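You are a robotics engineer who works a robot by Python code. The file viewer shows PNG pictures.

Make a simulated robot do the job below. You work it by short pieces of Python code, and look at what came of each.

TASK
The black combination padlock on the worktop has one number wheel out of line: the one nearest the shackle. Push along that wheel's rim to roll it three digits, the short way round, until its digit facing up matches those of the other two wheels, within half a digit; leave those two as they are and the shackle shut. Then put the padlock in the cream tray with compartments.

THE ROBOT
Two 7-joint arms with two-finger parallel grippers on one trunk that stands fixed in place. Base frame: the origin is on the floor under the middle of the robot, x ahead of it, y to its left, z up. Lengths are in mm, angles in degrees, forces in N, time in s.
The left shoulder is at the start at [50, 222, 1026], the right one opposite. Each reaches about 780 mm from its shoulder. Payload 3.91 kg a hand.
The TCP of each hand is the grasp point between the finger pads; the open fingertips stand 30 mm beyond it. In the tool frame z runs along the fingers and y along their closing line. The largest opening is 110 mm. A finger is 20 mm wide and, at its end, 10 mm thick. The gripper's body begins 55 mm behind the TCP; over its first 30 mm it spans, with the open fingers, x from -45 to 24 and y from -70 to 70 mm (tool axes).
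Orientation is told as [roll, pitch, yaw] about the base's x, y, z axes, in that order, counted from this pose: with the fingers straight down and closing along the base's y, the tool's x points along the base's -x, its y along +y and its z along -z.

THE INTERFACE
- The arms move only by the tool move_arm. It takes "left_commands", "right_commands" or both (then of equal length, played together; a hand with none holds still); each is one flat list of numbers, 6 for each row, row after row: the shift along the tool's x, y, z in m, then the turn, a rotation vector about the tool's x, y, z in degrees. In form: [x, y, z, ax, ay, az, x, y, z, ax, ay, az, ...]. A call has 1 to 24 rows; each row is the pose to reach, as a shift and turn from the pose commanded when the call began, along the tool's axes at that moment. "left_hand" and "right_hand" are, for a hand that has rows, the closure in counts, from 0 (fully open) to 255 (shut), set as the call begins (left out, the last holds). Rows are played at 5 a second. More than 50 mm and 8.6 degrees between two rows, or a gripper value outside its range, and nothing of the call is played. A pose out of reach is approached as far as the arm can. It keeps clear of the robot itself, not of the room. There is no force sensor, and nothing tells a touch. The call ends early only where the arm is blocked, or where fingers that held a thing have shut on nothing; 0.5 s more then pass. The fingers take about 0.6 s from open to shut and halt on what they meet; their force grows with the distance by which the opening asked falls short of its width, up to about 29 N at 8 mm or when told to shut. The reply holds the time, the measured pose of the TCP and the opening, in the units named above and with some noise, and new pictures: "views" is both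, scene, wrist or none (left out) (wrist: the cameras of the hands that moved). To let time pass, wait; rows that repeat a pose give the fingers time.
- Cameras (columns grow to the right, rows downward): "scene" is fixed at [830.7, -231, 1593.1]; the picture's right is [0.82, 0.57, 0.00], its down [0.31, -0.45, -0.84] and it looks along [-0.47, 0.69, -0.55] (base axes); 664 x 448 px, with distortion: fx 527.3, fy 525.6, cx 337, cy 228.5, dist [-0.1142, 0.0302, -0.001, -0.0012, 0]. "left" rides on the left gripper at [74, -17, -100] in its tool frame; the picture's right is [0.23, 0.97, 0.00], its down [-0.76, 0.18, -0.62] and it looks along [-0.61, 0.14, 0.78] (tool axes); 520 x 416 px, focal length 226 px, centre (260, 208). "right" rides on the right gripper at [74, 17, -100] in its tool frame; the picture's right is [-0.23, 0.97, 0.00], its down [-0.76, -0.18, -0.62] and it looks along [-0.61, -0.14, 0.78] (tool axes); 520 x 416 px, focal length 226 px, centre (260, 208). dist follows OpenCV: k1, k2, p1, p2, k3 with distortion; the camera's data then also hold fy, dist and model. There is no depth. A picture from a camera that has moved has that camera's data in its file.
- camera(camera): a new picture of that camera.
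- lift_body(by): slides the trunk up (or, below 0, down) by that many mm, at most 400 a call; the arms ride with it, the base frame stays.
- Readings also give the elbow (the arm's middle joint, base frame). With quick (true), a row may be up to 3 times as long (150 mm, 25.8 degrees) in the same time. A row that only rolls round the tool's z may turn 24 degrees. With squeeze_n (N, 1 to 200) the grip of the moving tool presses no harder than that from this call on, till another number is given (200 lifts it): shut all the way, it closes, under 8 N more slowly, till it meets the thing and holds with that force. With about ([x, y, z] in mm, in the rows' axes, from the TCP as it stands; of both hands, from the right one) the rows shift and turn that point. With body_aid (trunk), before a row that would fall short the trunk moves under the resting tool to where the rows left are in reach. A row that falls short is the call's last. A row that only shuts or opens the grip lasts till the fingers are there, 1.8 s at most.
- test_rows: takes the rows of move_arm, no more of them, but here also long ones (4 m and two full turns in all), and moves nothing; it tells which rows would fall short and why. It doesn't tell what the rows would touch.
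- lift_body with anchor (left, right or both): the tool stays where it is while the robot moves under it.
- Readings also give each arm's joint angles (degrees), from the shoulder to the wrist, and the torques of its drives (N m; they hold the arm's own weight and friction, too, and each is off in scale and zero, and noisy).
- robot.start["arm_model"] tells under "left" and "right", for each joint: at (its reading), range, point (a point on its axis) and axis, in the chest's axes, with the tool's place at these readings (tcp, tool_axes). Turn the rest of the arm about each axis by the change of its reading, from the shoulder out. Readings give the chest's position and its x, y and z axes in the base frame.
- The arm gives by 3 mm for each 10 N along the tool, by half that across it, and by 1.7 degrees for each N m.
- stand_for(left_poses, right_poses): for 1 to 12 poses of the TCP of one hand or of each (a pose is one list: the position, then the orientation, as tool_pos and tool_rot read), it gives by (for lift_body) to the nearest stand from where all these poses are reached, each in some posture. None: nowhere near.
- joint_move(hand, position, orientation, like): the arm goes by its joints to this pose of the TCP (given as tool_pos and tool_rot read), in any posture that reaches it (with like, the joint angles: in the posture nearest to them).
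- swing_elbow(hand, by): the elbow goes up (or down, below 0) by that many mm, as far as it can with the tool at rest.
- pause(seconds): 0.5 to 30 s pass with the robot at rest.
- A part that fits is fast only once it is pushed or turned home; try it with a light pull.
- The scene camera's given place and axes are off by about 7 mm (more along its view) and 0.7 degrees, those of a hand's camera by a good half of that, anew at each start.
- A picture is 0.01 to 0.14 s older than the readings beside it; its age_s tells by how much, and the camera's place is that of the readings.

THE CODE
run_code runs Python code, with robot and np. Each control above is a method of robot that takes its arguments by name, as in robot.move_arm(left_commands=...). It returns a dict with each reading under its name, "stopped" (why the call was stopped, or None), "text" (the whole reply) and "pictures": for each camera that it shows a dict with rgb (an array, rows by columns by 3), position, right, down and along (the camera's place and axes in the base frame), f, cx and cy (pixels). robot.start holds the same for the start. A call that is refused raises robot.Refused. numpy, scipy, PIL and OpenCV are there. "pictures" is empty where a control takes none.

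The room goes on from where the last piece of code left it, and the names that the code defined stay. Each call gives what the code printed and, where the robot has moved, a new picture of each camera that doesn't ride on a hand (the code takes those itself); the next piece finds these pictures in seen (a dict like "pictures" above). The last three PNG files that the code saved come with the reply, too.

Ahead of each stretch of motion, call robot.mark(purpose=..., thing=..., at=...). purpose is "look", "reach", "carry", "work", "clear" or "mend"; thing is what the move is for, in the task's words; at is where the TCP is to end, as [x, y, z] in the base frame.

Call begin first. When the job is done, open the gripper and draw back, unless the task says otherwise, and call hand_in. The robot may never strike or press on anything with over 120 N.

Request:
begin()

```text
The code runs in /workdir/runs/start0.
time: 0.0
left_tool_pos: [221.0, 337.0, 1213.6]
left_tool_rot: [-0.1, 0.0, 0.1]
left_opening: 110.0
left_joint angles: [22.4, 146.6, 11.2, 93.4, 152.0, -115.2, 12.5]
left_joint torques: [0.95, 4.05, 1.97, -3.33, 0.02, -0.04, 0.03]
left_elbow: [-27.1, 385.4, 1267.3]
right_tool_pos: [277.6, 39.3, 1206.1]
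right_tool_rot: [0.0, 0.0, 0.0]
right_opening: 109.9
right_joint angles: [141.1, 1.9, -78.5, 68.5, -42.4, 115.2, -96.6]
right_joint torques: [7.34, 4.12, 3.02, -3.75, 0.09, 0.04, -0.05]
right_elbow: [232.6, -207.3, 1256.4]
trunk travel left (down, up): [-268.0, 215.0]
chest position: [0.2, 0.4, 1025.9]
chest axes: [[1.0, 0.0004, 0.0], [-0.0004, 1.0, 0.0], [0.0, 0.0, 1.0]]
at 0 s; pictures: scene
```

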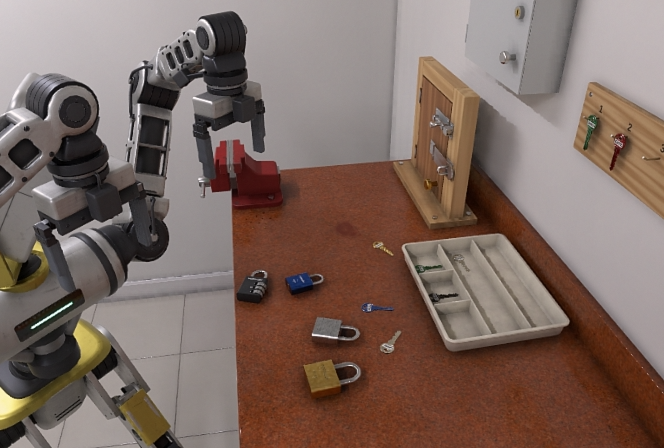

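```python
import cv2, json
from PIL import Image
s=robot.start
print(s.keys())
print(s['arm_model'])
pics={}
for c in ['scene','left','right']:
    r=robot.camera(camera=c)
    p=r['pictures'][c]; pics[c]=p
    print(c,{k:v for k,v in p.items() if k!='rgb'})
Image.fromarray(pics['left']['rgb']).resize((1040,832),Image.LANCZOS).save('l.png')
Image.fromarray(pics['right']['rgb']).resize((1040,832),Image.LANCZOS).save('r.png')
Image.fromarray(pics['scene']['rgb'][255:320,225:335]).resize((1100,650),Image.BICUBIC).save('s.png')
```

```text
dict_keys(['stopped', 'text', 'time', 'left_tool_pos', 'left_tool_rot', 'left_opening', 'left_joint angles', 'left_joint torques', 'left_elbow', 'right_tool_pos', 'right_tool_rot', 'right_opening', 'right_joint angles', 'right_joint torques', 'right_elbow', 'trunk travel left (down, up)', 'chest position', 'chest axes', 'pictures', 'arm_model'])
{'left': {'at': [22.44, 146.64, 11.18, 93.44, 152.03, -115.17, 12.49], 'range': [[-66.0, 170.0], [-23.0, 147.0], [-147.0, 147.0], [2.0, 144.0], [-164.0, 164.0], [-115.0, 115.0], [-172.0, 172.0]], 'point': [[50.0, 157.8, 0.0], [50.0, 222.2, 0.0], [21.5, 271.3, 68.9], [-27.6, 382.6, 239.2], [48.5, 375.5, 294.4], [221.6, 337.4, 377.8], [221.6, 337.3, 322.8]], 'axis': [[0.0, -1.0, 0.0], [0.9243, 0.0, 0.3817], [0.3188, -0.5499, -0.772], [0.3851, 0.8194, -0.4246], [-0.8836, 0.1947, -0.4259], [-0.2153, -0.9766, 0.0003], [-0.0006, 0.0004, 1.0]], 'slides': [False, False, False, False, False, False, False], 'tcp': [221.7, 337.3, 187.8], 'tool_axes': [[-1.0, -0.001, -0.0006], [-0.001, 1.0, -0.0004], [0.0006, -0.0004, -1.0]]}, 'right': {'at': [141.11, 1.85, -78.46, 68.46, -42.38, 115.16, -96.61], 'range': [[-66.0, 170.0], [-23.0, 147.0], [-147.0, 147.0], [2.0, 144.0], [-164.0, 164.0], [-115.0, 115.0], [-172.0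, 172.0]], 'point': [[50.0, -157.8, 0.0], [50.0, -222.2, 0.0], [106.0, -225.1, 69.5], [234.0, -212.3, 234.5], [256.3, -137.2, 287.1], [276.7, 38.9, 370.4], [276.7, 38.9, 315.4]], 'axis': [[0.0, -1.0, 0.0], [0.7783, 0.0, -0.6279], [0.6275, -0.0323, 0.7779], [-0.7666, -0.2, 0.6101], [0.104, 0.899, 0.4254], [-0.9934, 0.1149, 0.0001], [-0.0001, 0.0002, -1.0]], 'slides': [False, False, False, False, False, False, False], 'tcp': [276.6, 38.9, 180.4], 'tool_axes': [[-1.0, -0.0003, 0.0001], [-0.0003, 1.0, 0.0002], [-0.0001, 0.0002, -1.0]]}}
scene {'position': array([ 830.7, -231. , 1593.1]), 'right': array([0.823, 0.568, 0.   ]), 'down': array([ 0.3122, -0.4524, -0.8354]), 'along': array([-0.4745,  0.6875, -0.5497]), 'f': 527.3, 'cx': 337.0, 'cy': 228.5, 'fy': 525.6, 'dist': array([-0.1142,  0.0302, -0.001 , -0.0012,  0.    ]), 'model': 'radial', 'age_s': 0.087}
left {'position': array([ 149.4,  320. , 1315.2]), 'right': array([-2.292e-01,  9.734e-01, -3.000e-04]), 'down': array([0.7604, 0.1793, 0.6243]), 'along': array([ 0.6078,  0.1429, -0.7811]), 'f': 225.5, 'cx': 260.0, 'cy': 208.0, 'age_s': 0.044}
right {'position': array([ 204.2,   56.3, 1306.8]), 'right': array([ 2.263e-01,  9.741e-01, -6.000e-04]), 'down': array([ 0.7614, -0.1765,  0.6239]), 'along': array([ 0.6075, -0.1416, -0.7815]), 'f': 225.5, 'cx': 260.0, 'cy': 208.0, 'age_s': 0.038}
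at 0 s; pictures: l.png, r.png, s.png
```

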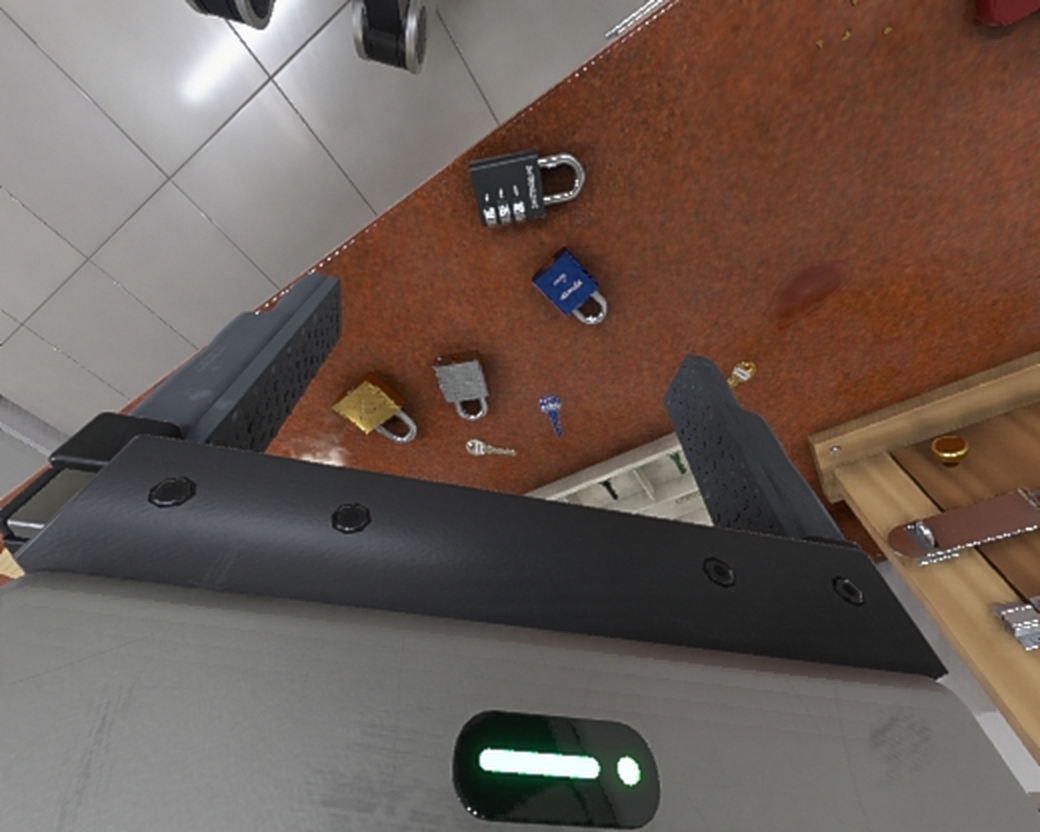

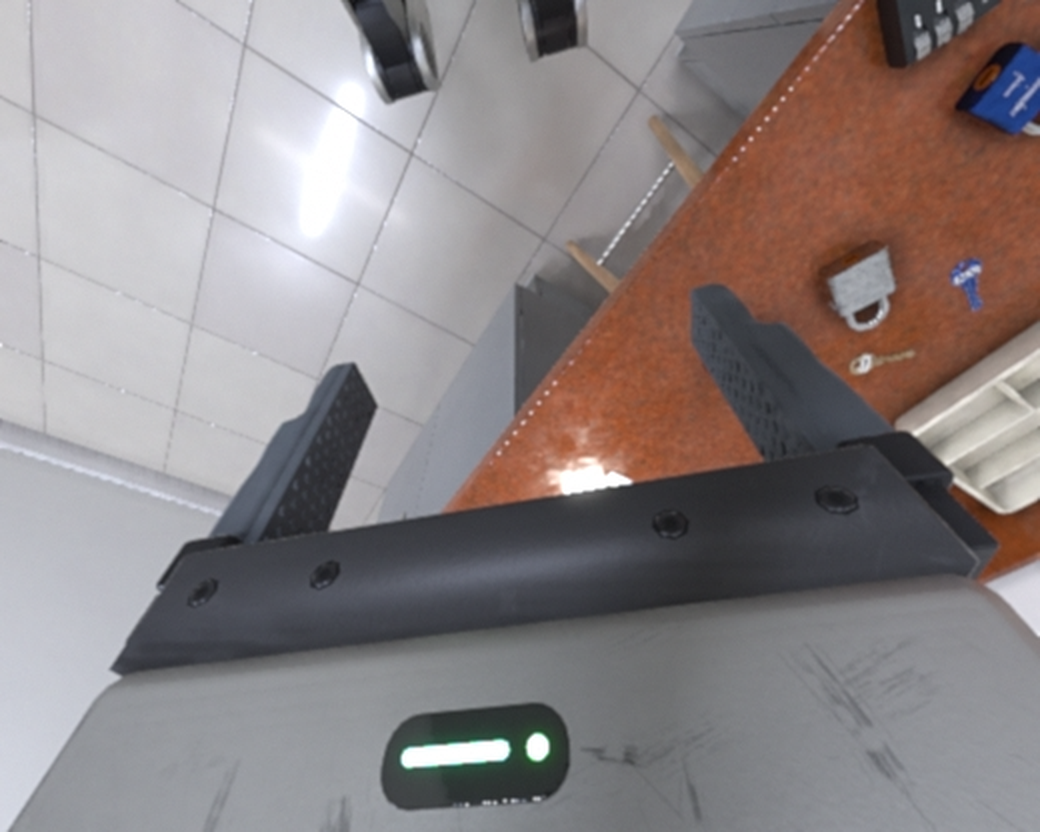

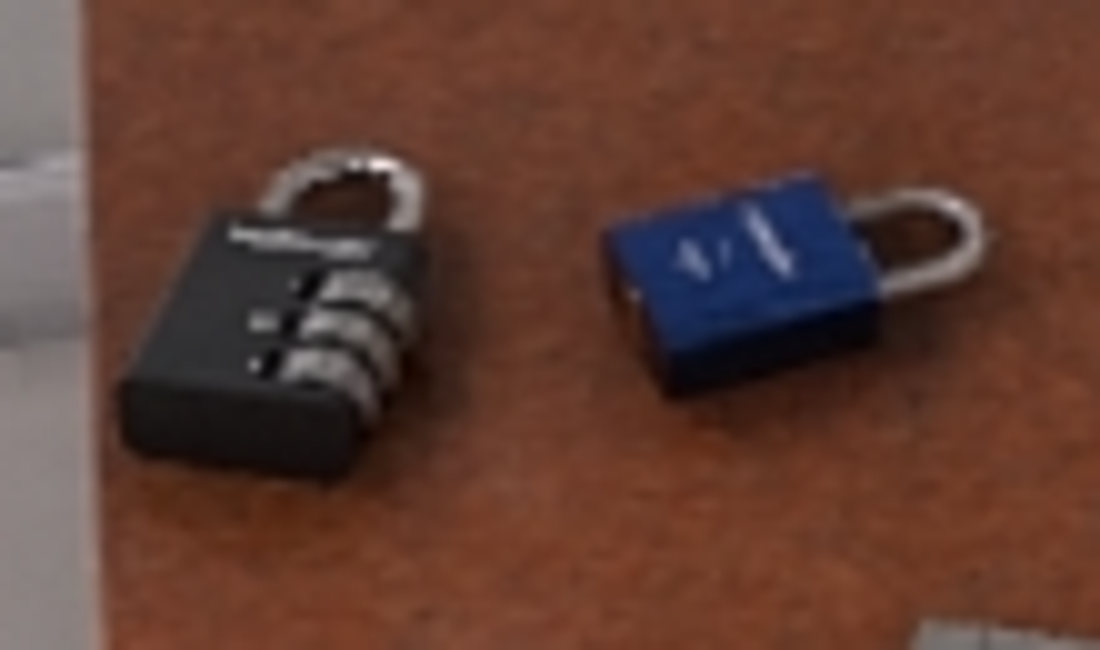

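```python
from scipy.spatial.transform import Rotation as Rot
def ray(p,u,v):
    if 'dist' in p:
        K=np.array([[p['f'],0,p['cx']],[0,p['fy'],p['cy']],[0,0,1]])
        x,y=cv2.undistortPoints(np.array([[[u,v]]],float),K,np.array(p['dist']))[0,0]
    else:
        x=(u-p['cx'])/p['f']; y=(v-p['cy'])/p['f']
    d=np.array(p['along'])+x*np.array(p['right'])+y*np.array(p['down'])
    return np.array(p['position'],float), d/np.linalg.norm(d)
def proj(p,X):
    d=np.array(X,float)-p['position']
    c=np.array([d@p['right'],d@p['down'],d@p['along']])
    if 'dist' in p:
        K=np.array([[p['f'],0,p['cx']],[0,p['fy'],p['cy']],[0,0,1]])
        return cv2.projectPoints(c[None],np.zeros(3),np.zeros(3),K,np.array(p['dist']))[0][0,0]
    return np.array([p['cx']+p['f']*c[0]/c[2],p['cy']+p['f']*c[1]/c[2]])
def tri(rs):
    A=np.zeros((3,3));b=np.zeros(3)
    for o,d in rs:
        M=np.eye(3)-np.outer(d,d);A+=M;b+=M@o
    X=np.linalg.solve(A,b)
    return X,[float(np.linalg.norm(np.cross(X-o,d))) for o,d in rs]
def onz(p,u,v,z):
    o,d=ray(p,u,v); return o+d*(z-o[2])/d[2]
def crop(p,u0,v0,u1,v1,k,name,grid=True,pts=None):
    im=p['rgb'] if isinstance(p,dict) else p
    a=cv2.resize(im[v0:v1,u0:u1],None,fx=k,fy=k,interpolation=cv2.INTER_CUBIC)
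    a=np.ascontiguousarray(a)
    if grid:
        st=10 if (u1-u0)<200 else 20
        for u in range(-(-u0//st)*st,u1,st):
            x=int((u-u0+.5)*k); cv2.line(a,(x,0),(x,8),(0,255,0),1); cv2.putText(a,str(u),(x-12,22),0,0.4,(0,255,0),1)
        for v in range(-(-v0//st)*st,v1,st):
            y=int((v-v0+.5)*k); cv2.line(a,(0,y),(8,y),(0,255,0),1); cv2.putText(a,str(v),(10,y+4),0,0.4,(0,255,0),1)
    if pts is not None:
        for (u,v) in pts:
            cv2.circle(a,(int((u-u0+.5)*k),int((v-v0+.5)*k)),2,(0,255,255),-1)
    Image.fromarray(a).save(name)
def avgpic(c,n=6):
    ps=[robot.camera(camera=c)['pictures'][c] for i in range(n)]
    p=dict(ps[0]); p['rgb']=np.clip(np.mean([q['rgb'].astype(float) for q in ps],0)+.5,0,255).astype(np.uint8)
    for k in ['position','right','down','along']:
        p[k]=np.mean([q[k] for q in ps],0)
    return p
S0=avgpic('scene');L0=avgpic('left');R0=avgpic('right')
crop(L0,220,60,320,170,9,'l.png')
crop(S0,225,255,335,320,10,'s.png')
crop(R0,410,0,520,90,9,'r.png')
print(robot.pause.__doc__)
```

```text
None
at 0 s; pictures: l.png, s.png, r.png
```

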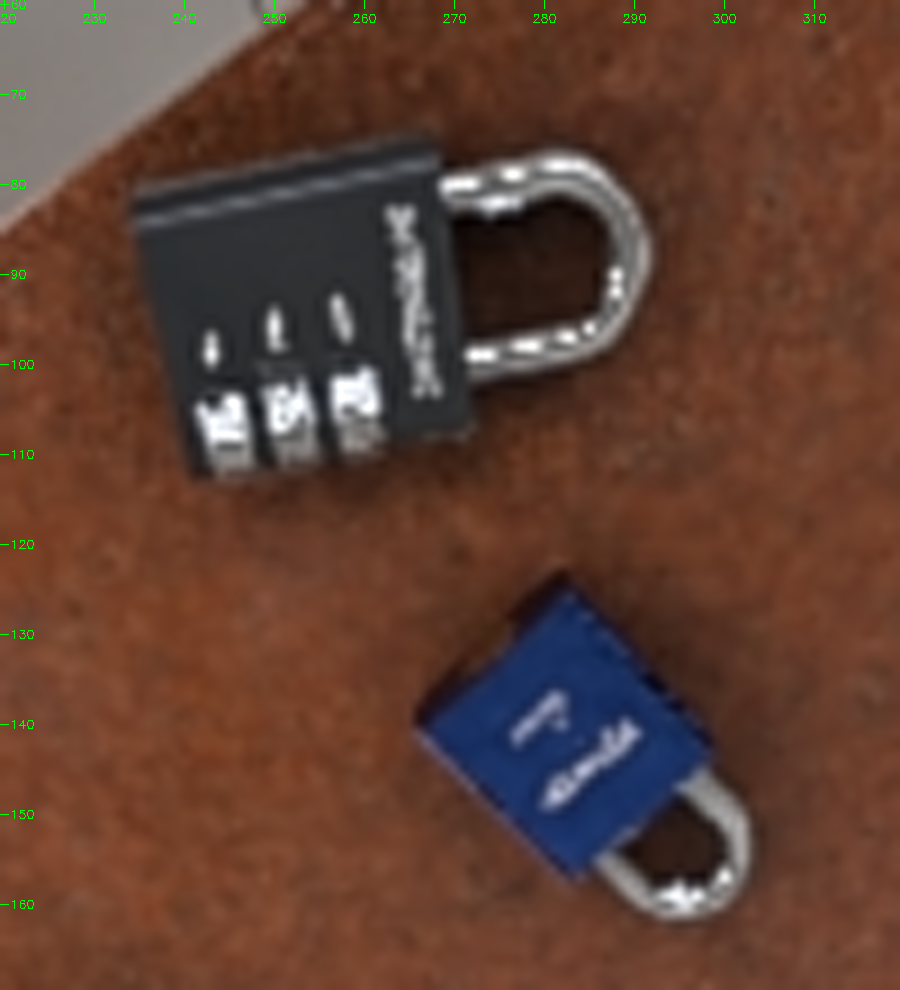

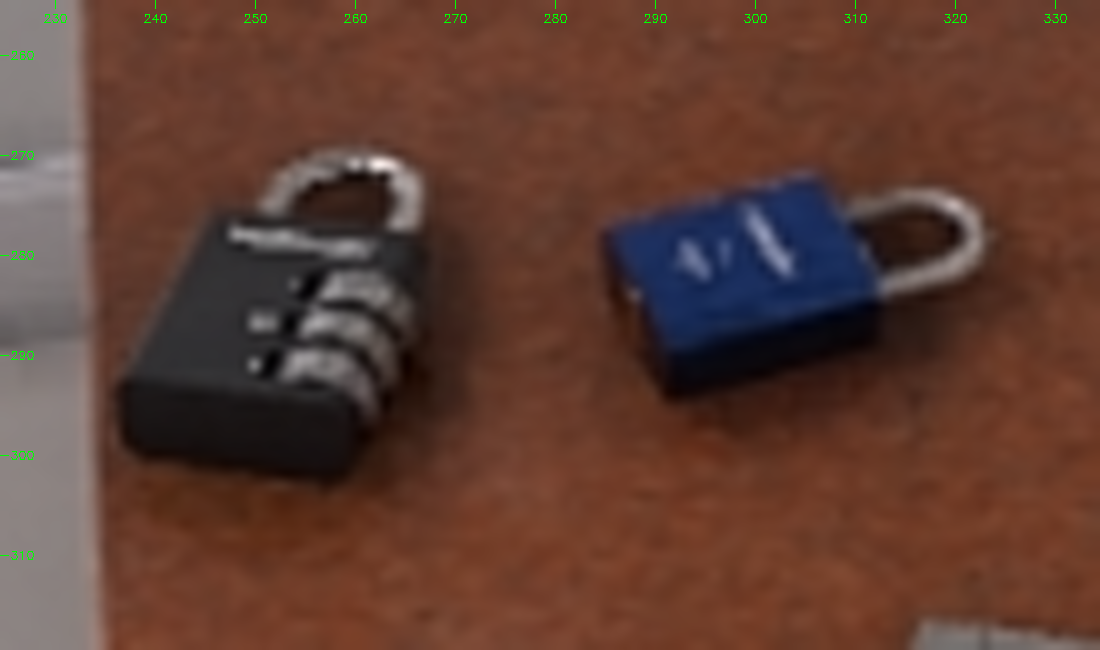

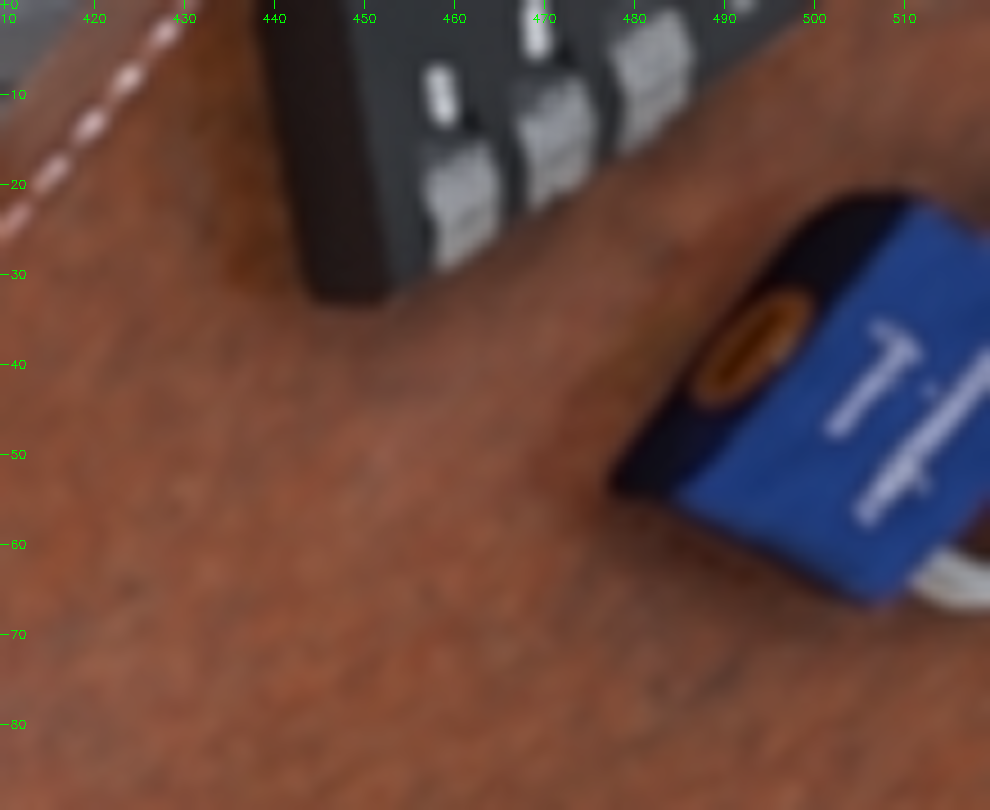

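```python
np.set_printoptions(precision=1,suppress=True)
def T(l=None,s=None,r=None):
    rs=[]
    if l: rs.append(ray(L0,*l))
    if s: rs.append(ray(S0,*s))
    if r: rs.append(ray(R0,*r))
    X,e=tri(rs); print(X,np.array(e)); return X
print('blue')
T((283,126),(285.5,278),(511,22));T((266.5,141),(291.3,290),(485,55));T((283,157.5),(312.5,283.5),(507,66));T((299,142),(306,272))
print('marks')
T((243,98.3),(250,290.8),(458.5,10.2));T((250.1,96.2),(250.8,286.6),(469,3));T((257.5,94.8),(254.2,283))
print('LR');T((243,98.3),None,(458.5,10.2))
print('keys')
T((275.5,202),(367.5,307.5),(483,135.5));T((238,224),(387,347.5),(431.5,181.5));T((372,186),(379,245))
print('corners')
T((234.3,84),(236.7,293));T((241,112.5),(259,295),(453,32));T((272,107.5),(267,277.5));T((268,77.3),(246,276))
crop(S0,390,220,590,365,5,'s.png')
crop(L0,150,150,400,290,4,'l.png')
crop(R0,380,100,520,270,6,'r.png')
```

```text
blue
[272.1 389.4 920.6] [2.1 7.3 7.1]
[304.8 368.1 920.6] [2.1 6.2 6.1]
[328.  406.3 920.9] [1.3 7.2 7.3]
[292.7 429.4 924.3] [5. 5.]
marks
[243.3 314.1 925.6] [2.3 7.5 6.9]
[237.8 324.  926.9] [2.6 7.  7. ]
[232.9 338.6 929.7] [4.7 4.7]
LR
[244.6 313.6 913.7] [0.7 0.7]
keys
[446.  425.5 903.6] [1.4 6.6 6.6]
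[530.5 353.9 905.8] [0.7 6.  5.6]
[355.5 619.9 906.5] [3.8 3.8]
corners
[225.3 299.2 928.6] [2.7 2.7]
[265.9 314.7 924.8] [2.5 8.  7.3]
[244.8 364.9 931.8] [4.1 4.1]
[204.9 347.3 929.8] [3.1 3.1]
at 0 s; pictures: s.png, l.png, r.png
```

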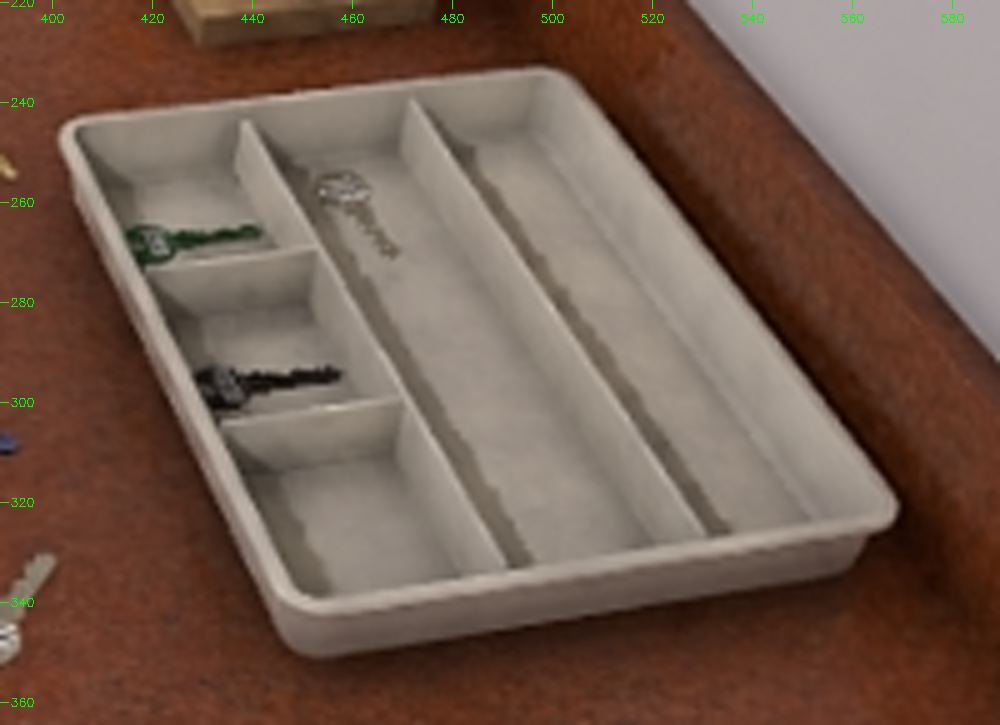

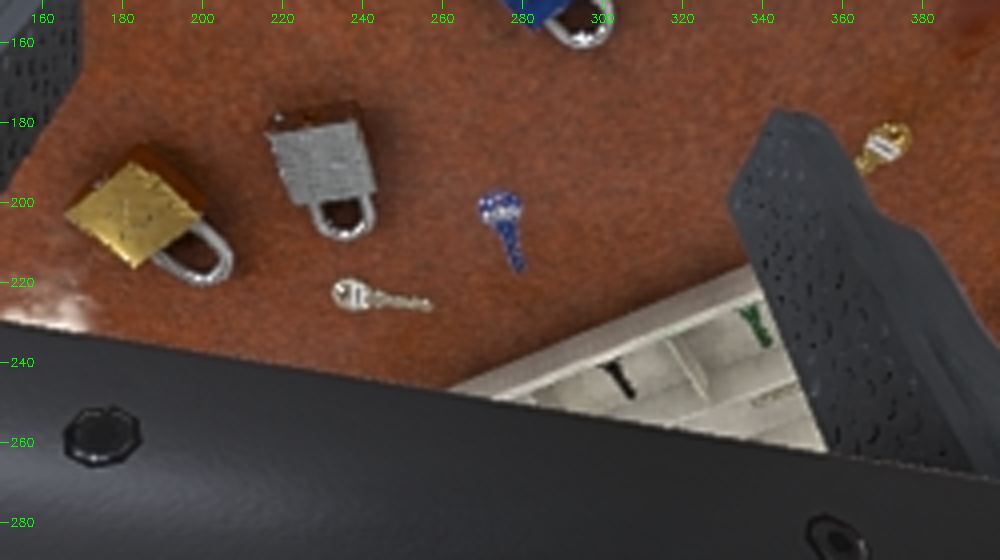

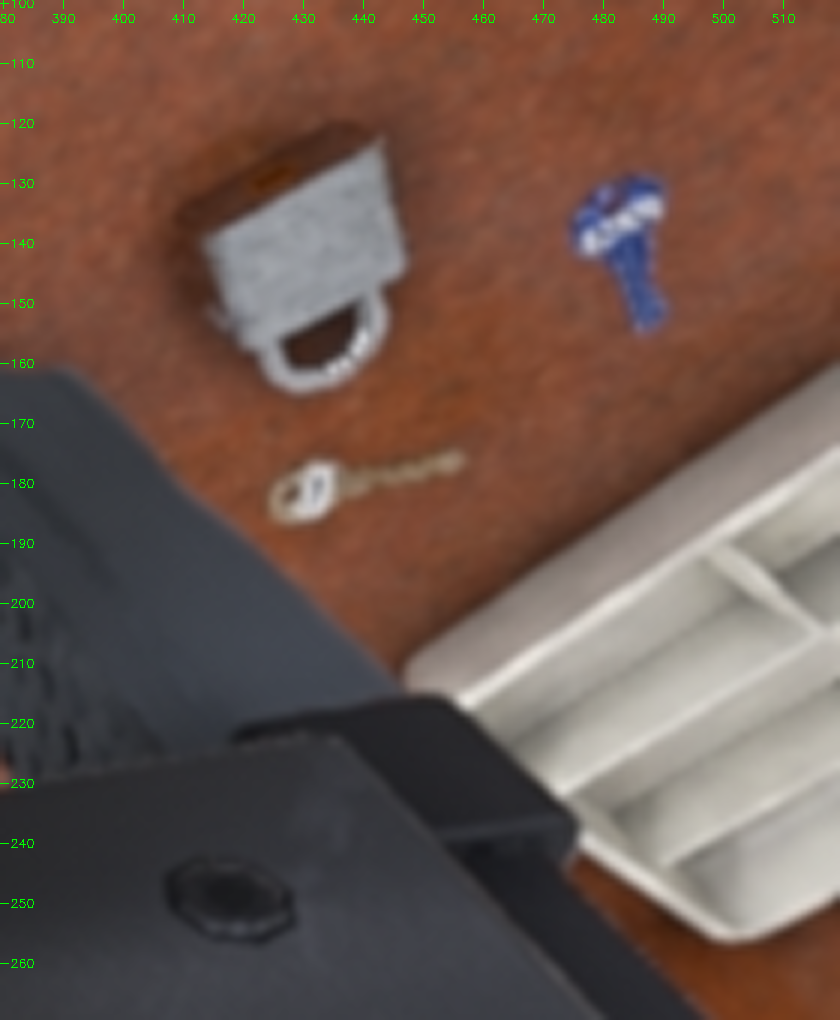

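```python
R_0=np.diag([-1.,1,-1])
def Rof(rpy): return Rot.from_euler('xyz',rpy,degrees=True).as_matrix()@R_0
def pose(r,h='left'): return np.array(r[h+'_tool_pos'],float),Rof(r[h+'_tool_rot'])
P,Rm=pose(robot.start)
pts=[proj(L0,P+Rm@np.array([x,y,30])) for x in(-10,10) for y in (-65,-55,55,65)]
print(np.array(pts))
crop(L0,110,120,400,240,4,'l.png',pts=pts)
pts=[proj(S0,P+Rm@np.array([x,y,30])) for x in(-10,10) for y in (-65,-55,55,65)]
crop(S0,20,170,180,310,7,'s.png',pts=pts)
crop(S0,170,60,290,200,7,'s2.png',pts=pts)
for z in (935,945):
  print(z)
  for q in [(401,245),(501,233),(569,322),(447,342),(438.5,243.5),(472,239.5),(490.5,333),(530.5,327),(453,269),(470,299.5),(434,304.5)]:
    print(q,onz(S0,*q,z))
for q in [(234.3,84),(241,112.5),(272,107.5),(268,77.3),(291.5,88),(244.5,106),(251.7,104.5),(259,103)]: print(q,onz(L0,*q,918))
```

```text
[[158.6 163.7]
 [174.5 166.9]
 [331.3 197.8]
 [344.  200.3]
 [157.  134. ]
 [174.4 137.7]
 [343.8 174.2]
 [357.5 177.2]]
935
(401, 245) [414.2 617.2 935. ]
(501, 233) [579.5 787.9 935. ]
(569, 322) [788.6 576.1 935. ]
(447, 342) [621.7 405.8 935. ]
(438.5, 243.5) [479.3 668.8 935. ]
(472, 239.5) [534.5 725.4 935. ]
(490.5, 333) [676.8 468.9 935. ]
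(530.5, 327) [732.2 523.6 935. ]
(453, 269) [543.8 602.4 935. ]
(470, 299.5) [610.5 532.9 935. ]
(434, 304.5) [559.7 481.5 935. ]
945
(401, 245) [420.5 604.3 945. ]
(501, 233) [583.3 772.4 945. ]
(569, 322) [789.2 563.8 945. ]
(447, 342) [624.9 396.1 945. ]
(438.5, 243.5) [484.7 655.1 945. ]
(472, 239.5) [539.  710.9 945. ]
(490.5, 333) [679.2 458.3 945. ]
(530.5, 327) [733.7 512.2 945. ]
(453, 269) [548.2 589.7 945. ]
(470, 299.5) [613.9 521.3 945. ]
(434, 304.5) [563.8 470.6 945. ]
(234.3, 84) [225.6 296.5 918. ]
(241, 112.5) [265.3 314.3 918. ]
(272, 107.5) [245.7 363.  918. ]
(268, 77.3) [204.6 345.5 918. ]
(291.5, 88) [210.5 385.5 918. ]
(244.5, 106) [253.8 318.1 918. ]
(251.7, 104.5) [248.8 329.2 918. ]
(259, 103) [243.8 340.4 918. ]
at 0 s; pictures: l.png, s.png, s2.png
```

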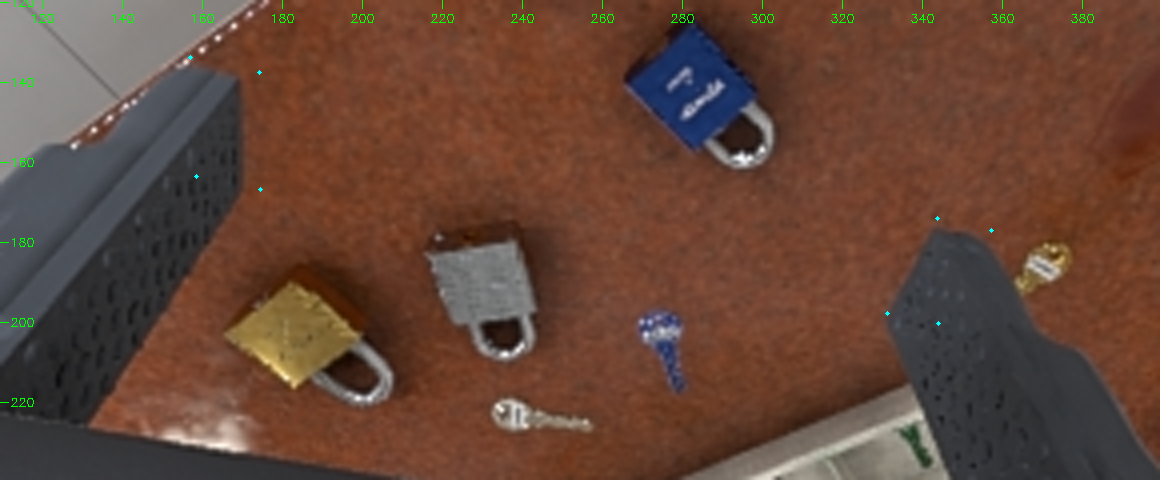

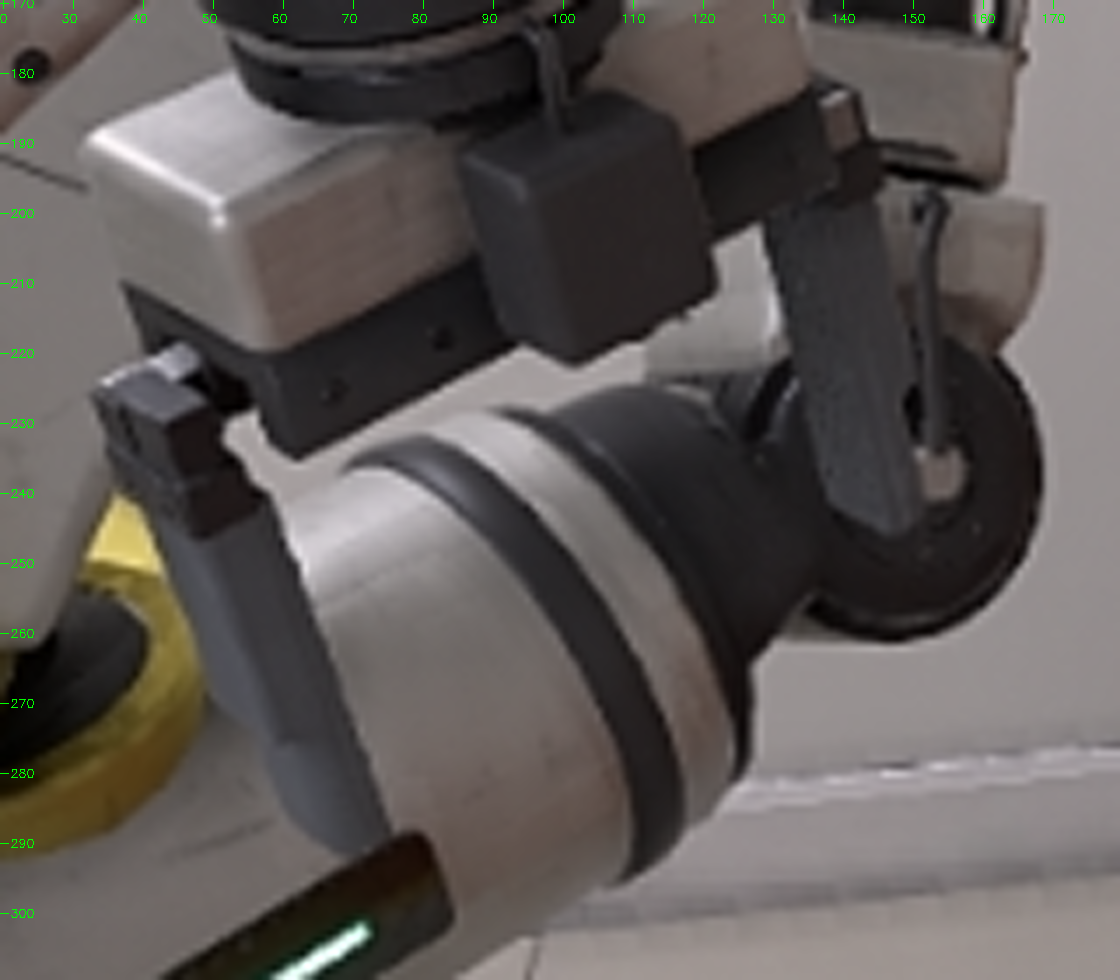

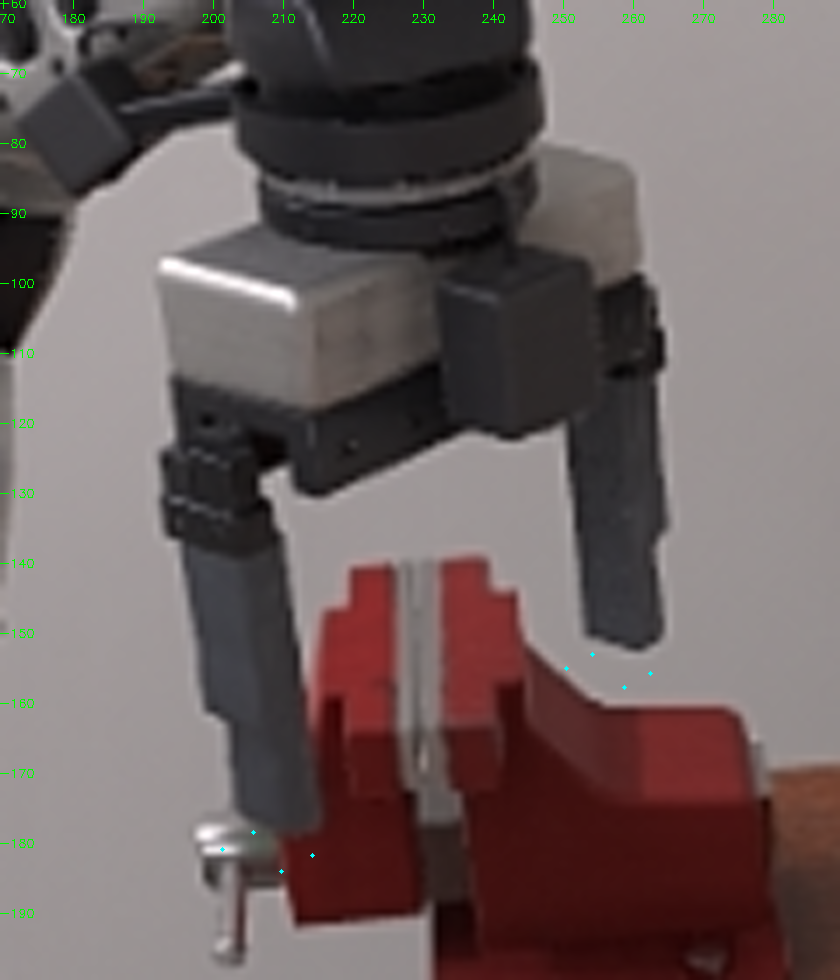

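```python
def sf(*poses):
    r=robot.stand_for(left_poses=[list(map(float,p)) for p in poses]); return r['text']
print('push',sf([244,340,950,0,0,23]))
for yaw in (23,203):
  for pit in (-35,-25,-15,0,15,25,35):
    print('pick',yaw,pit,sf([228,346,932,0,pit,yaw]))
for xy in [(640,560),(600,602),(617,472)]:
  for pit in (0,-10,-15,-20,-25,-30,-35,-40):
    print('place',xy,pit,sf([*xy,935,0,pit,44.5]))
```

```text
push by: 0.0
pick 23 -35 by: -200.0
pick 23 -25 by: -100.0
pick 23 -15 by: -100.0
pick 23 0 by: 0.0
pick 23 15 by: 0.0
pick 23 25 by: 0.0
pick 23 35 by: 0.0
pick 203 -35 by: 0.0
pick 203 -25 by: 0.0
pick 203 -15 by: 0.0
pick 203 0 by: 0.0
pick 203 15 by: -100.0
pick 203 25 by: -100.0
pick 203 35 by: -200.0
place (640, 560) 0 by: None
place (640, 560) -10 by: None
place (640, 560) -15 by: None
place (640, 560) -20 by: None
place (640, 560) -25 by: None
place (640, 560) -30 by: None
place (640, 560) -35 by: None
place (640, 560) -40 by: None
place (600, 602) 0 by: None
place (600, 602) -10 by: None
place (600, 602) -15 by: None
place (600, 602) -20 by: None
place (600, 602) -25 by: None
place (600, 602) -30 by: None
place (600, 602) -35 by: None
place (600, 602) -40 by: 0.0
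place (617, 472) 0 by: None
place (617, 472) -10 by: None
place (617, 472) -15 by: None
place (617, 472) -20 by: None
place (617, 472) -25 by: 100.0
place (617, 472) -30 by: 0.0
place (617, 472) -35 by: 0.0
place (617, 472) -40 by: 0.0
at 0 s; pictures: scene
```

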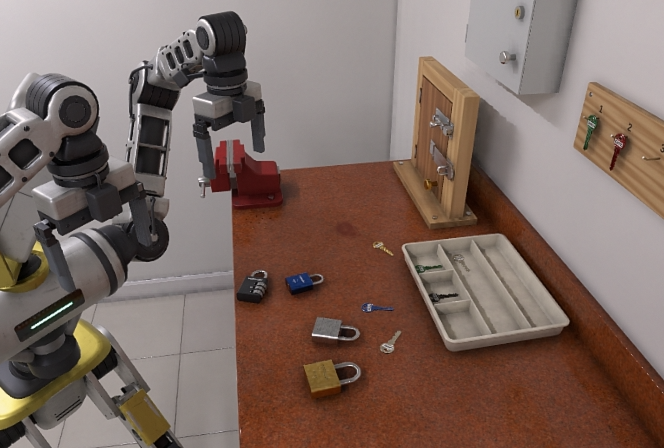

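```python
from scipy.optimize import least_squares
AM=robot.start['arm_model']
def fk(q,h='left',full=False):
    m=AM[h]; R=np.eye(3); t=np.zeros(3); pts=[]; axs=[]
    for i in range(7):
        a=np.array(m['axis'][i]);a=a/np.linalg.norm(a); p=np.array(m['point'][i])
        pts.append(R@p+t); axs.append(R@a)
        Ri=Rot.from_rotvec(a*np.radians(q[i]-m['at'][i])).as_matrix()
        t=R@(p-Ri@p)+t; R=R@Ri
    P=R@np.array(m['tcp'])+t; RR=R@np.array(m['tool_axes']).T
    return (P,RR,np.array(pts),np.array(axs)) if full else (P,RR)
q=np.array(AM['left']['at'])
for e in (2,10,20,30,40,50,144):
    q[3]=e; pts=fk(q,full=True)[2]; print(e,np.linalg.norm(pts[5]-pts[1]))
def rows_to(P0,R0_,poses):
    out=[]
    for P,R in poses:
        out+=list(R0_.T@(np.array(P)-P0)/1000)+list(Rot.from_matrix(R0_.T@R).as_rotvec(degrees=True))
    return [float(x) for x in out]
P0,Rc=pose(robot.start)
for xy in [(640,560),(600,602),(560,640)]:
  for pit in (-20,-25,-30,-35):
    r=robot.test_rows(left_commands=rows_to(P0,Rc,[([300,360,1000],Rof([0,0,23])),([244,340,950],Rof([0,0,23])),([*xy,1000],Rof([0,pit,44.5])),([*xy,935],Rof([0,pit,44.5]))]))
    print(xy,pit,r['text'])
```

```text
2 586.2282138903497
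10 586.8759855017956
20 583.6669754286958
30 576.0171155824393
40 563.9846750603257
50 547.6613106661612
144 219.175623822865
(640, 560) -20 left hand would fall short: row 3, 4 (row 3: joint 1, 2 at its end (1 is at the shoulder); short by 61.0 mm and 4.0 degrees; no clear posture reaches the last pose from here; it does with the tool turned by [21.0, -21.0, 0.0] degrees about the base axes; with body_aid the robot looks for a place from which the rows are in reach)
(640, 560) -25 left hand would fall short: row 3, 4 (row 3: joint 1, 2 at its end (1 is at the shoulder); short by 46.0 mm and 3.0 degrees; no clear posture reaches the last pose from here; it does with the tool turned by [21.0, -21.0, 0.0] degrees about the base axes; with body_aid the robot looks for a place from which the rows are in reach)
(640, 560) -30 left hand would fall short: row 3, 4 (row 3: joint 1, 2 at its end (1 is at the shoulder); short by 30.0 mm and 2.0 degrees; no clear posture reaches the last pose from here; it does with the tool turned by [21.0, -21.0, 0.0] degrees about the base axes; with body_aid the robot looks for a place from which the rows are in reach)
(640, 560) -35 left hand would fall short: row 3, 4 (row 3: joint 1, 2 at its end (1 is at the shoulder); short by 13.0 mm and 1.0 degrees; another posture of the arm reaches the last pose; with body_aid the robot looks for a place from which the rows are in reach)
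(600, 602) -20 left hand would fall short: row 3, 4 (row 3: joint 1, 2 at its end (1 is at the shoulder); short by 46.0 mm and 3.0 degrees; no clear posture reaches the last pose from here; it does with the tool turned by [21.0, -21.0, 0.0] degrees about the base axes; with body_aid the robot looks for a place from which the rows are in reach)
(600, 602) -25 left hand would fall short: row 3, 4 (row 3: joint 1, 2 at its end (1 is at the shoulder); short by 29.0 mm and 2.0 degrees; no clear posture reaches the last pose from here; it does with the tool turned by [21.0, -21.0, 0.0] degrees about the base axes; with body_aid the robot looks for a place from which the rows are in reach)
(600, 602) -30 left hand would fall short: row 3, 4 (row 3: joint 1, 2 at its end (1 is at the shoulder); short by 10.0 mm and 1.0 degrees; another posture of the arm reaches the last pose; with body_aid the robot looks for a place from which the rows are in reach)
(600, 602) -35 every row is in reach
(560, 640) -20 left hand would fall short: row 3, 4 (row 3: joint 1 at its end (1 is at the shoulder); short by 35.0 mm and 2.0 degrees; no clear posture reaches the last pose from here; it does with the tool turned by [21.0, -21.0, 0.0] degrees about the base axes; with body_aid the robot looks for a place from which the rows are in reach)
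(560, 640) -25 left hand would fall short: row 3, 4 (row 3: joint 1 at its end (1 is at the shoulder); short by 16.0 mm and 1.0 degrees; another posture of the arm reaches the last pose; with body_aid the robot looks for a place from which the rows are in reach)
(560, 640) -30 every row is in reach
(560, 640) -35 every row is in reach
at 0 s; pictures: scene
```

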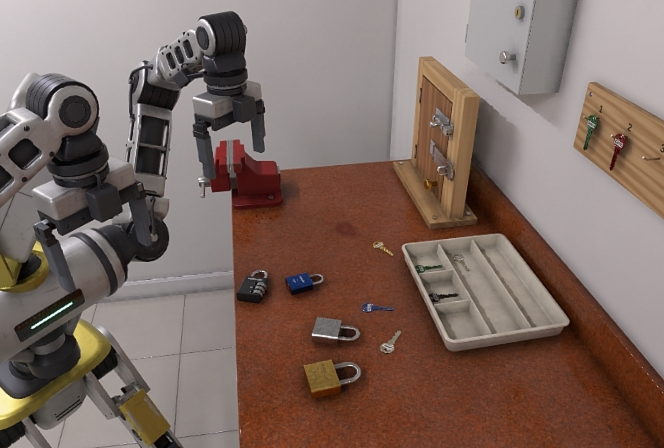

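```python
def tr(poses):
    r=robot.test_rows(left_commands=rows_to(P0,Rc,[(p[:3],Rof(p[3:])) for p in poses])); return r['text']
print('A',tr([[310,370,975,0,0,23],[244,340,950,0,0,23],[228,346,980,0,-10,23],[228,346,930,0,-10,23],[222,344,930,0,-20,23],[218,342,930,0,-30,23]]))
print('B',tr([[310,370,975,0,0,23],[244,340,950,0,0,23],[238,350,930,0,30,23],[400,450,1020,0,30,-50],[580,620,1000,0,30,-135.5],[580,620,935,0,30,-135.5]]))
print('B2',tr([[310,370,975,0,0,23],[244,340,950,0,0,23],[238,350,930,0,30,23],[400,450,1020,0,30,120],[580,620,1000,0,30,-135.5],[580,620,935,0,30,-135.5]]))
print('C',tr([[230,340,1100,0,0,-80],[244,340,975,0,0,-157],[244,340,950,0,0,-157],[238,350,930,0,-30,-157],[400,450,1020,0,-30,-50],[580,620,1000,0,-30,44.5],[580,620,935,0,-30,44.5]]))
print('C2',tr([[230,340,1100,0,0,100],[244,340,975,0,0,-157],[244,340,950,0,0,-157],[238,350,930,0,-30,-157],[400,450,1020,0,-30,120],[580,620,1000,0,-30,44.5],[580,620,935,0,-30,44.5]]))
rng=np.array(AM['left']['range'])
def ik(P,R,q0,chest=1026,w=0.02):
    def f(q):
        p,r=fk(q); return np.r_[p+[0,0,chest]-P,300*Rot.from_matrix(r@R.T).as_rotvec(),w*(q-q0)]
    s=least_squares(f,np.clip(q0,rng[:,0]+.1,rng[:,1]-.1),bounds=(rng[:,0],rng[:,1]),max_nfev=60)
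    return s.x,np.linalg.norm(s.fun[:6])
rs=np.random.RandomState(0)
for name,p,ch in [('push23',[244,340,950,0,0,23],1026),('pickA',[218,342,930,0,-30,23],880),('pickB',[238,350,930,0,30,23],1026),('pickC',[238,350,930,0,-30,-157],1026),('placeB',[580,620,935,0,30,-135.5],1060),('placeC',[580,620,935,0,-30,44.5],1060)]:
    print(name)
    for k in range(6):
        q0=np.array(AM['left']['at'])+(rs.randn(7)*40 if k else 0)
        q,e=ik(np.array(p[:3]),Rof(p[3:]),q0,ch)
        if e<1: print('  ',q,'elbow',fk(q,full=True)[2][3]+[0,0,ch])
```

```text
A left hand would fall short: row 4, 5, 6 (row 4: joint 4 at its end (1 is at the shoulder); short by 26.0 mm and 0.0 degrees; the last pose is in reach with the trunk moved by -150.0 mm; with body_aid the robot looks for a place from which the rows are in reach)
B every row is in reach
B2 left hand would fall short: row 5 (row 5: joint 2, 5, 6 at its end (1 is at the shoulder); short by 165.0 mm and 169.0 degrees; another posture of the arm reaches the last pose; with body_aid the robot looks for a place from which the rows are in reach)
C every row is in reach
C2 every row is in reach
push23
   [ 21.6 139.9 -17.  136.6 132.2 -66.8  43. ] elbow [ -14.8  418.5 1241.1]
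   [ 32.  116.9 -14.6 136.6 119.9 -86.7  57.8] elbow [  -2.6  489.9 1146.5]
   [ 18.8 147.  -18.6 136.6 137.6 -61.4  37. ] elbow [ -11.4  389.6 1265.1]
   [ 22.1 138.7 -16.7 136.6 131.5 -67.7  43.9] elbow [ -15.   422.8 1236.9]
   [ 36.  110.9 -15.6 136.6 117.6 -92.3  60.8] elbow [   6.1  502.1 1119.2]
pickA
   [ 54.6 147.   -9.6 138.8 133.1 -75.1  43. ] elbow [-140.6  387.1 1039.5]
   [ 54.6 147.   -9.6 138.8 133.1 -75.1  43. ] elbow [-140.6  387.1 1039.5]
   [ 54.6 147.   -9.6 138.8 133.1 -75.1  43. ] elbow [-140.6  387.1 1039.5]
   [  51.   100.2   14.6  138.8  118.5 -115.    70.8] elbow [ 17.4 514.2 931.2]
   [ 54.6 147.   -9.6 138.8 133.1 -75.1  43. ] elbow [-140.6  387.1 1039.5]
   [ 54.6 147.   -9.6 138.8 133.1 -75.1  43. ] elbow [-140.6  387.1 1039.5]
pickB
   [ -1.5 133.7 -12.1 119.8 144.3 -84.7  32.9] elbow [  75.   440.4 1227.8]
   [ -1.8 134.4 -12.4 119.8 144.8 -84.2  32.3] elbow [  75.8  437.9 1230.4]
   [ -6.2 147.  -17.7 119.8 154.  -77.4  20.6] elbow [  95.3  389.4 1268.8]
   [   4.1  109.4   -1.8  119.8  131.4 -101.7   51.6] elbow [  62.9  503.1 1125.4]
   [ -3.1 138.5 -14.1 119.8 147.6 -81.8  28.7] elbow [  81.3  423.  1244.3]
pickC
   [  -0.1   96.5   10.2  119.8  126.6 -112.1 -119.8] elbow [  69.7  517.5 1063.5]
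   [   4.2  103.7    1.6  119.8  129.1 -106.2 -124.6] elbow [  64.7  511.2 1098.4]
   [   3.4  114.3   -4.2  119.8  133.5  -98.  -132. ] elbow [  62.7  493.9 1148.3]
   [  -5.3   94.5   16.7  119.8  126.  -113.8 -118.4] elbow [  71.7  518.5 1053. ]
placeB
   [ -65.3  135.8   22.9   35.5  128.2  -52.1 -154.5] elbow [ 256.6  423.9 1134.9]
   [ -63.7  144.8   -7.3   35.4  164.   -46.9 -164.7] elbow [ 275.5  395.8 1149.3]
   [  94.6   53.   -89.1   35.5   73.8  -68.3 -150.9] elbow [ 244.6  447.7 1075.8]
   [ -66.   134.7   27.5   35.5  123.5  -53.2 -153.5] elbow [ 254.3  427.4 1131.6]
   [  89.1   52.5  -74.1   35.5   63.6  -71.5 -152.3] elbow [ 246.6  446.5 1062.4]
   [  84.2   51.2  -59.6   35.5   53.6  -74.4 -154.1] elbow [ 250.   443.3 1049.7]
placeC
   [-63.7 140.4   6.9  35.4 146.1 -48.8  20.9] elbow [ 265.6  410.1 1144.5]
   [-63.7 144.4  -6.2  35.4 162.5 -47.   15.8] elbow [ 274.7  397.  1149.1]
   [ 74.5  43.1 -19.   35.5  22.  -81.   17.2] elbow [ 268.7  420.9 1019.1]
   [ 77.8  47.5 -37.   35.5  36.8 -78.5  21.7] elbow [ 258.7  433.3 1031.2]
   [-66.  134.7  27.4  35.5 123.7 -53.2  26.5] elbow [ 254.4  427.2 1131.6]
   [ 89.7  52.6 -75.7  35.5  64.7 -71.1  27.9] elbow [ 246.3  446.7 1063.9]
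at 0 s; pictures: scene
```

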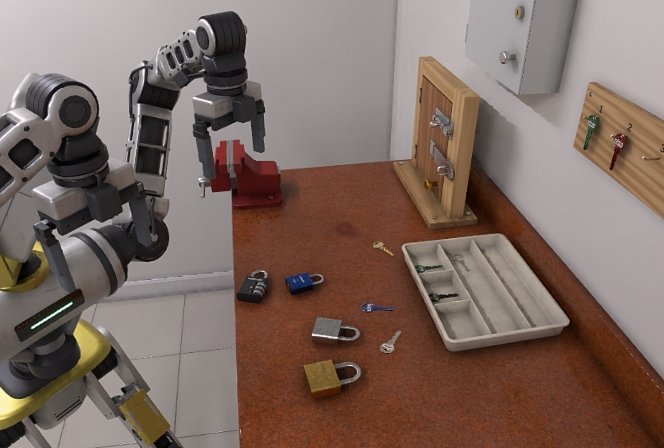

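```python
def meas(n=8,c='left'):
    rs_=[robot.camera(camera=c) for i in range(n)]
    ps=[r['pictures'][c] for r in rs_]
    p=dict(ps[0]); p['rgb']=np.clip(np.mean([q['rgb'].astype(float) for q in ps],0)+.5,0,255).astype(np.uint8)
    for k in ['position','right','down','along']: p[k]=np.mean([q[k] for q in ps],0)
    p['sd']=np.std([q['position'] for q in ps],0)
    for k in ['left_tool_pos','left_tool_rot','left_joint angles','left_joint torques','left_opening','chest position']:
        if k in rs_[0]: p[k]=np.mean([r[k] for r in rs_],0)
    return p
L0=meas(); print({k:v for k,v in L0.items() if k!='rgb'})
CP=np.array(L0.get('left_tool_pos',P0)); CR=Rof([0,0,0])
def sm(t): return t*t*(3-2*t)
def line(P1,R1,n,Pa=None,Ra=None):
    Pa=CP if Pa is None else Pa; Ra=CR if Ra is None else Ra
    rv=Rot.from_matrix(R1@Ra.T).as_rotvec()
    return [(Pa+(np.array(P1)-Pa)*sm((i+1)/n),Rot.from_rotvec(rv*sm((i+1)/n)).as_matrix()@Ra) for i in range(n)]
def go(poses,**kw):
    global CP,CR
    r=robot.move_arm(left_commands=rows_to(CP,CR,poses),**kw)
    CP,CR=np.array(poses[-1][0],float),poses[-1][1]
    print('stopped',r['stopped'],'cmd',CP,'pos',r['left_tool_pos'],r['left_tool_rot'],'open',r['left_opening'],'q',r['left_joint angles'],'tq',r['left_joint torques'],'chest',r['chest position'])
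    if r['stopped']: print(r['text'])
    return r
tgt=[290,360,972]
ps=line(tgt,Rof([0,0,23]),10)
print(robot.test_rows(left_commands=rows_to(CP,CR,ps))['text'])
robot.mark(purpose='reach',thing='number wheel nearest the shackle of the black combination padlock',at=tgt)
r=go(ps,left_hand=255)
L1=meas(); print({k:v for k,v in L1.items() if k!='rgb'})
crop(L1,0,0,520,416,2,'l.png')
u,v=proj(L1,[245,332,918]).astype(int); print(u,v)
crop(L1,u-55,max(v-45,0),u+55,max(v-45,0)+90,10,'l2.png')
```

```text
{'position': array([ 149.4,  320. , 1315.2]), 'right': array([-0.2,  1. , -0. ]), 'down': array([0.8, 0.2, 0.6]), 'along': array([ 0.6,  0.1, -0.8]), 'f': 225.5, 'cx': 260.0, 'cy': 208.0, 'age_s': 0.044, 'sd': array([0., 0., 0.])}
every row is in reach
stopped None cmd [290. 360. 972.] pos [291.7, 359.6, 973.1] [-0.2, 0.2, 22.9] open 0.2 q [14.5, 128.7, -6.2, 124.0, 127.7, -78.4, 45.8] tq [3.32, 5.65, 3.56, -2.37, 0.07, -0.02, 0.08] chest [-0.5, 0.9, 1026.2]
{'position': array([ 230.8,  314.2, 1074.2]), 'right': array([-0.6,  0.8, -0. ]), 'down': array([0.6, 0.5, 0.6]), 'along': array([ 0.5,  0.4, -0.8]), 'f': 225.5, 'cx': 260.0, 'cy': 208.0, 'age_s': 0.04, 'sd': array([0., 0., 0.])}
270 75
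at 2 s; pictures: scene, l.png, l2.png
```

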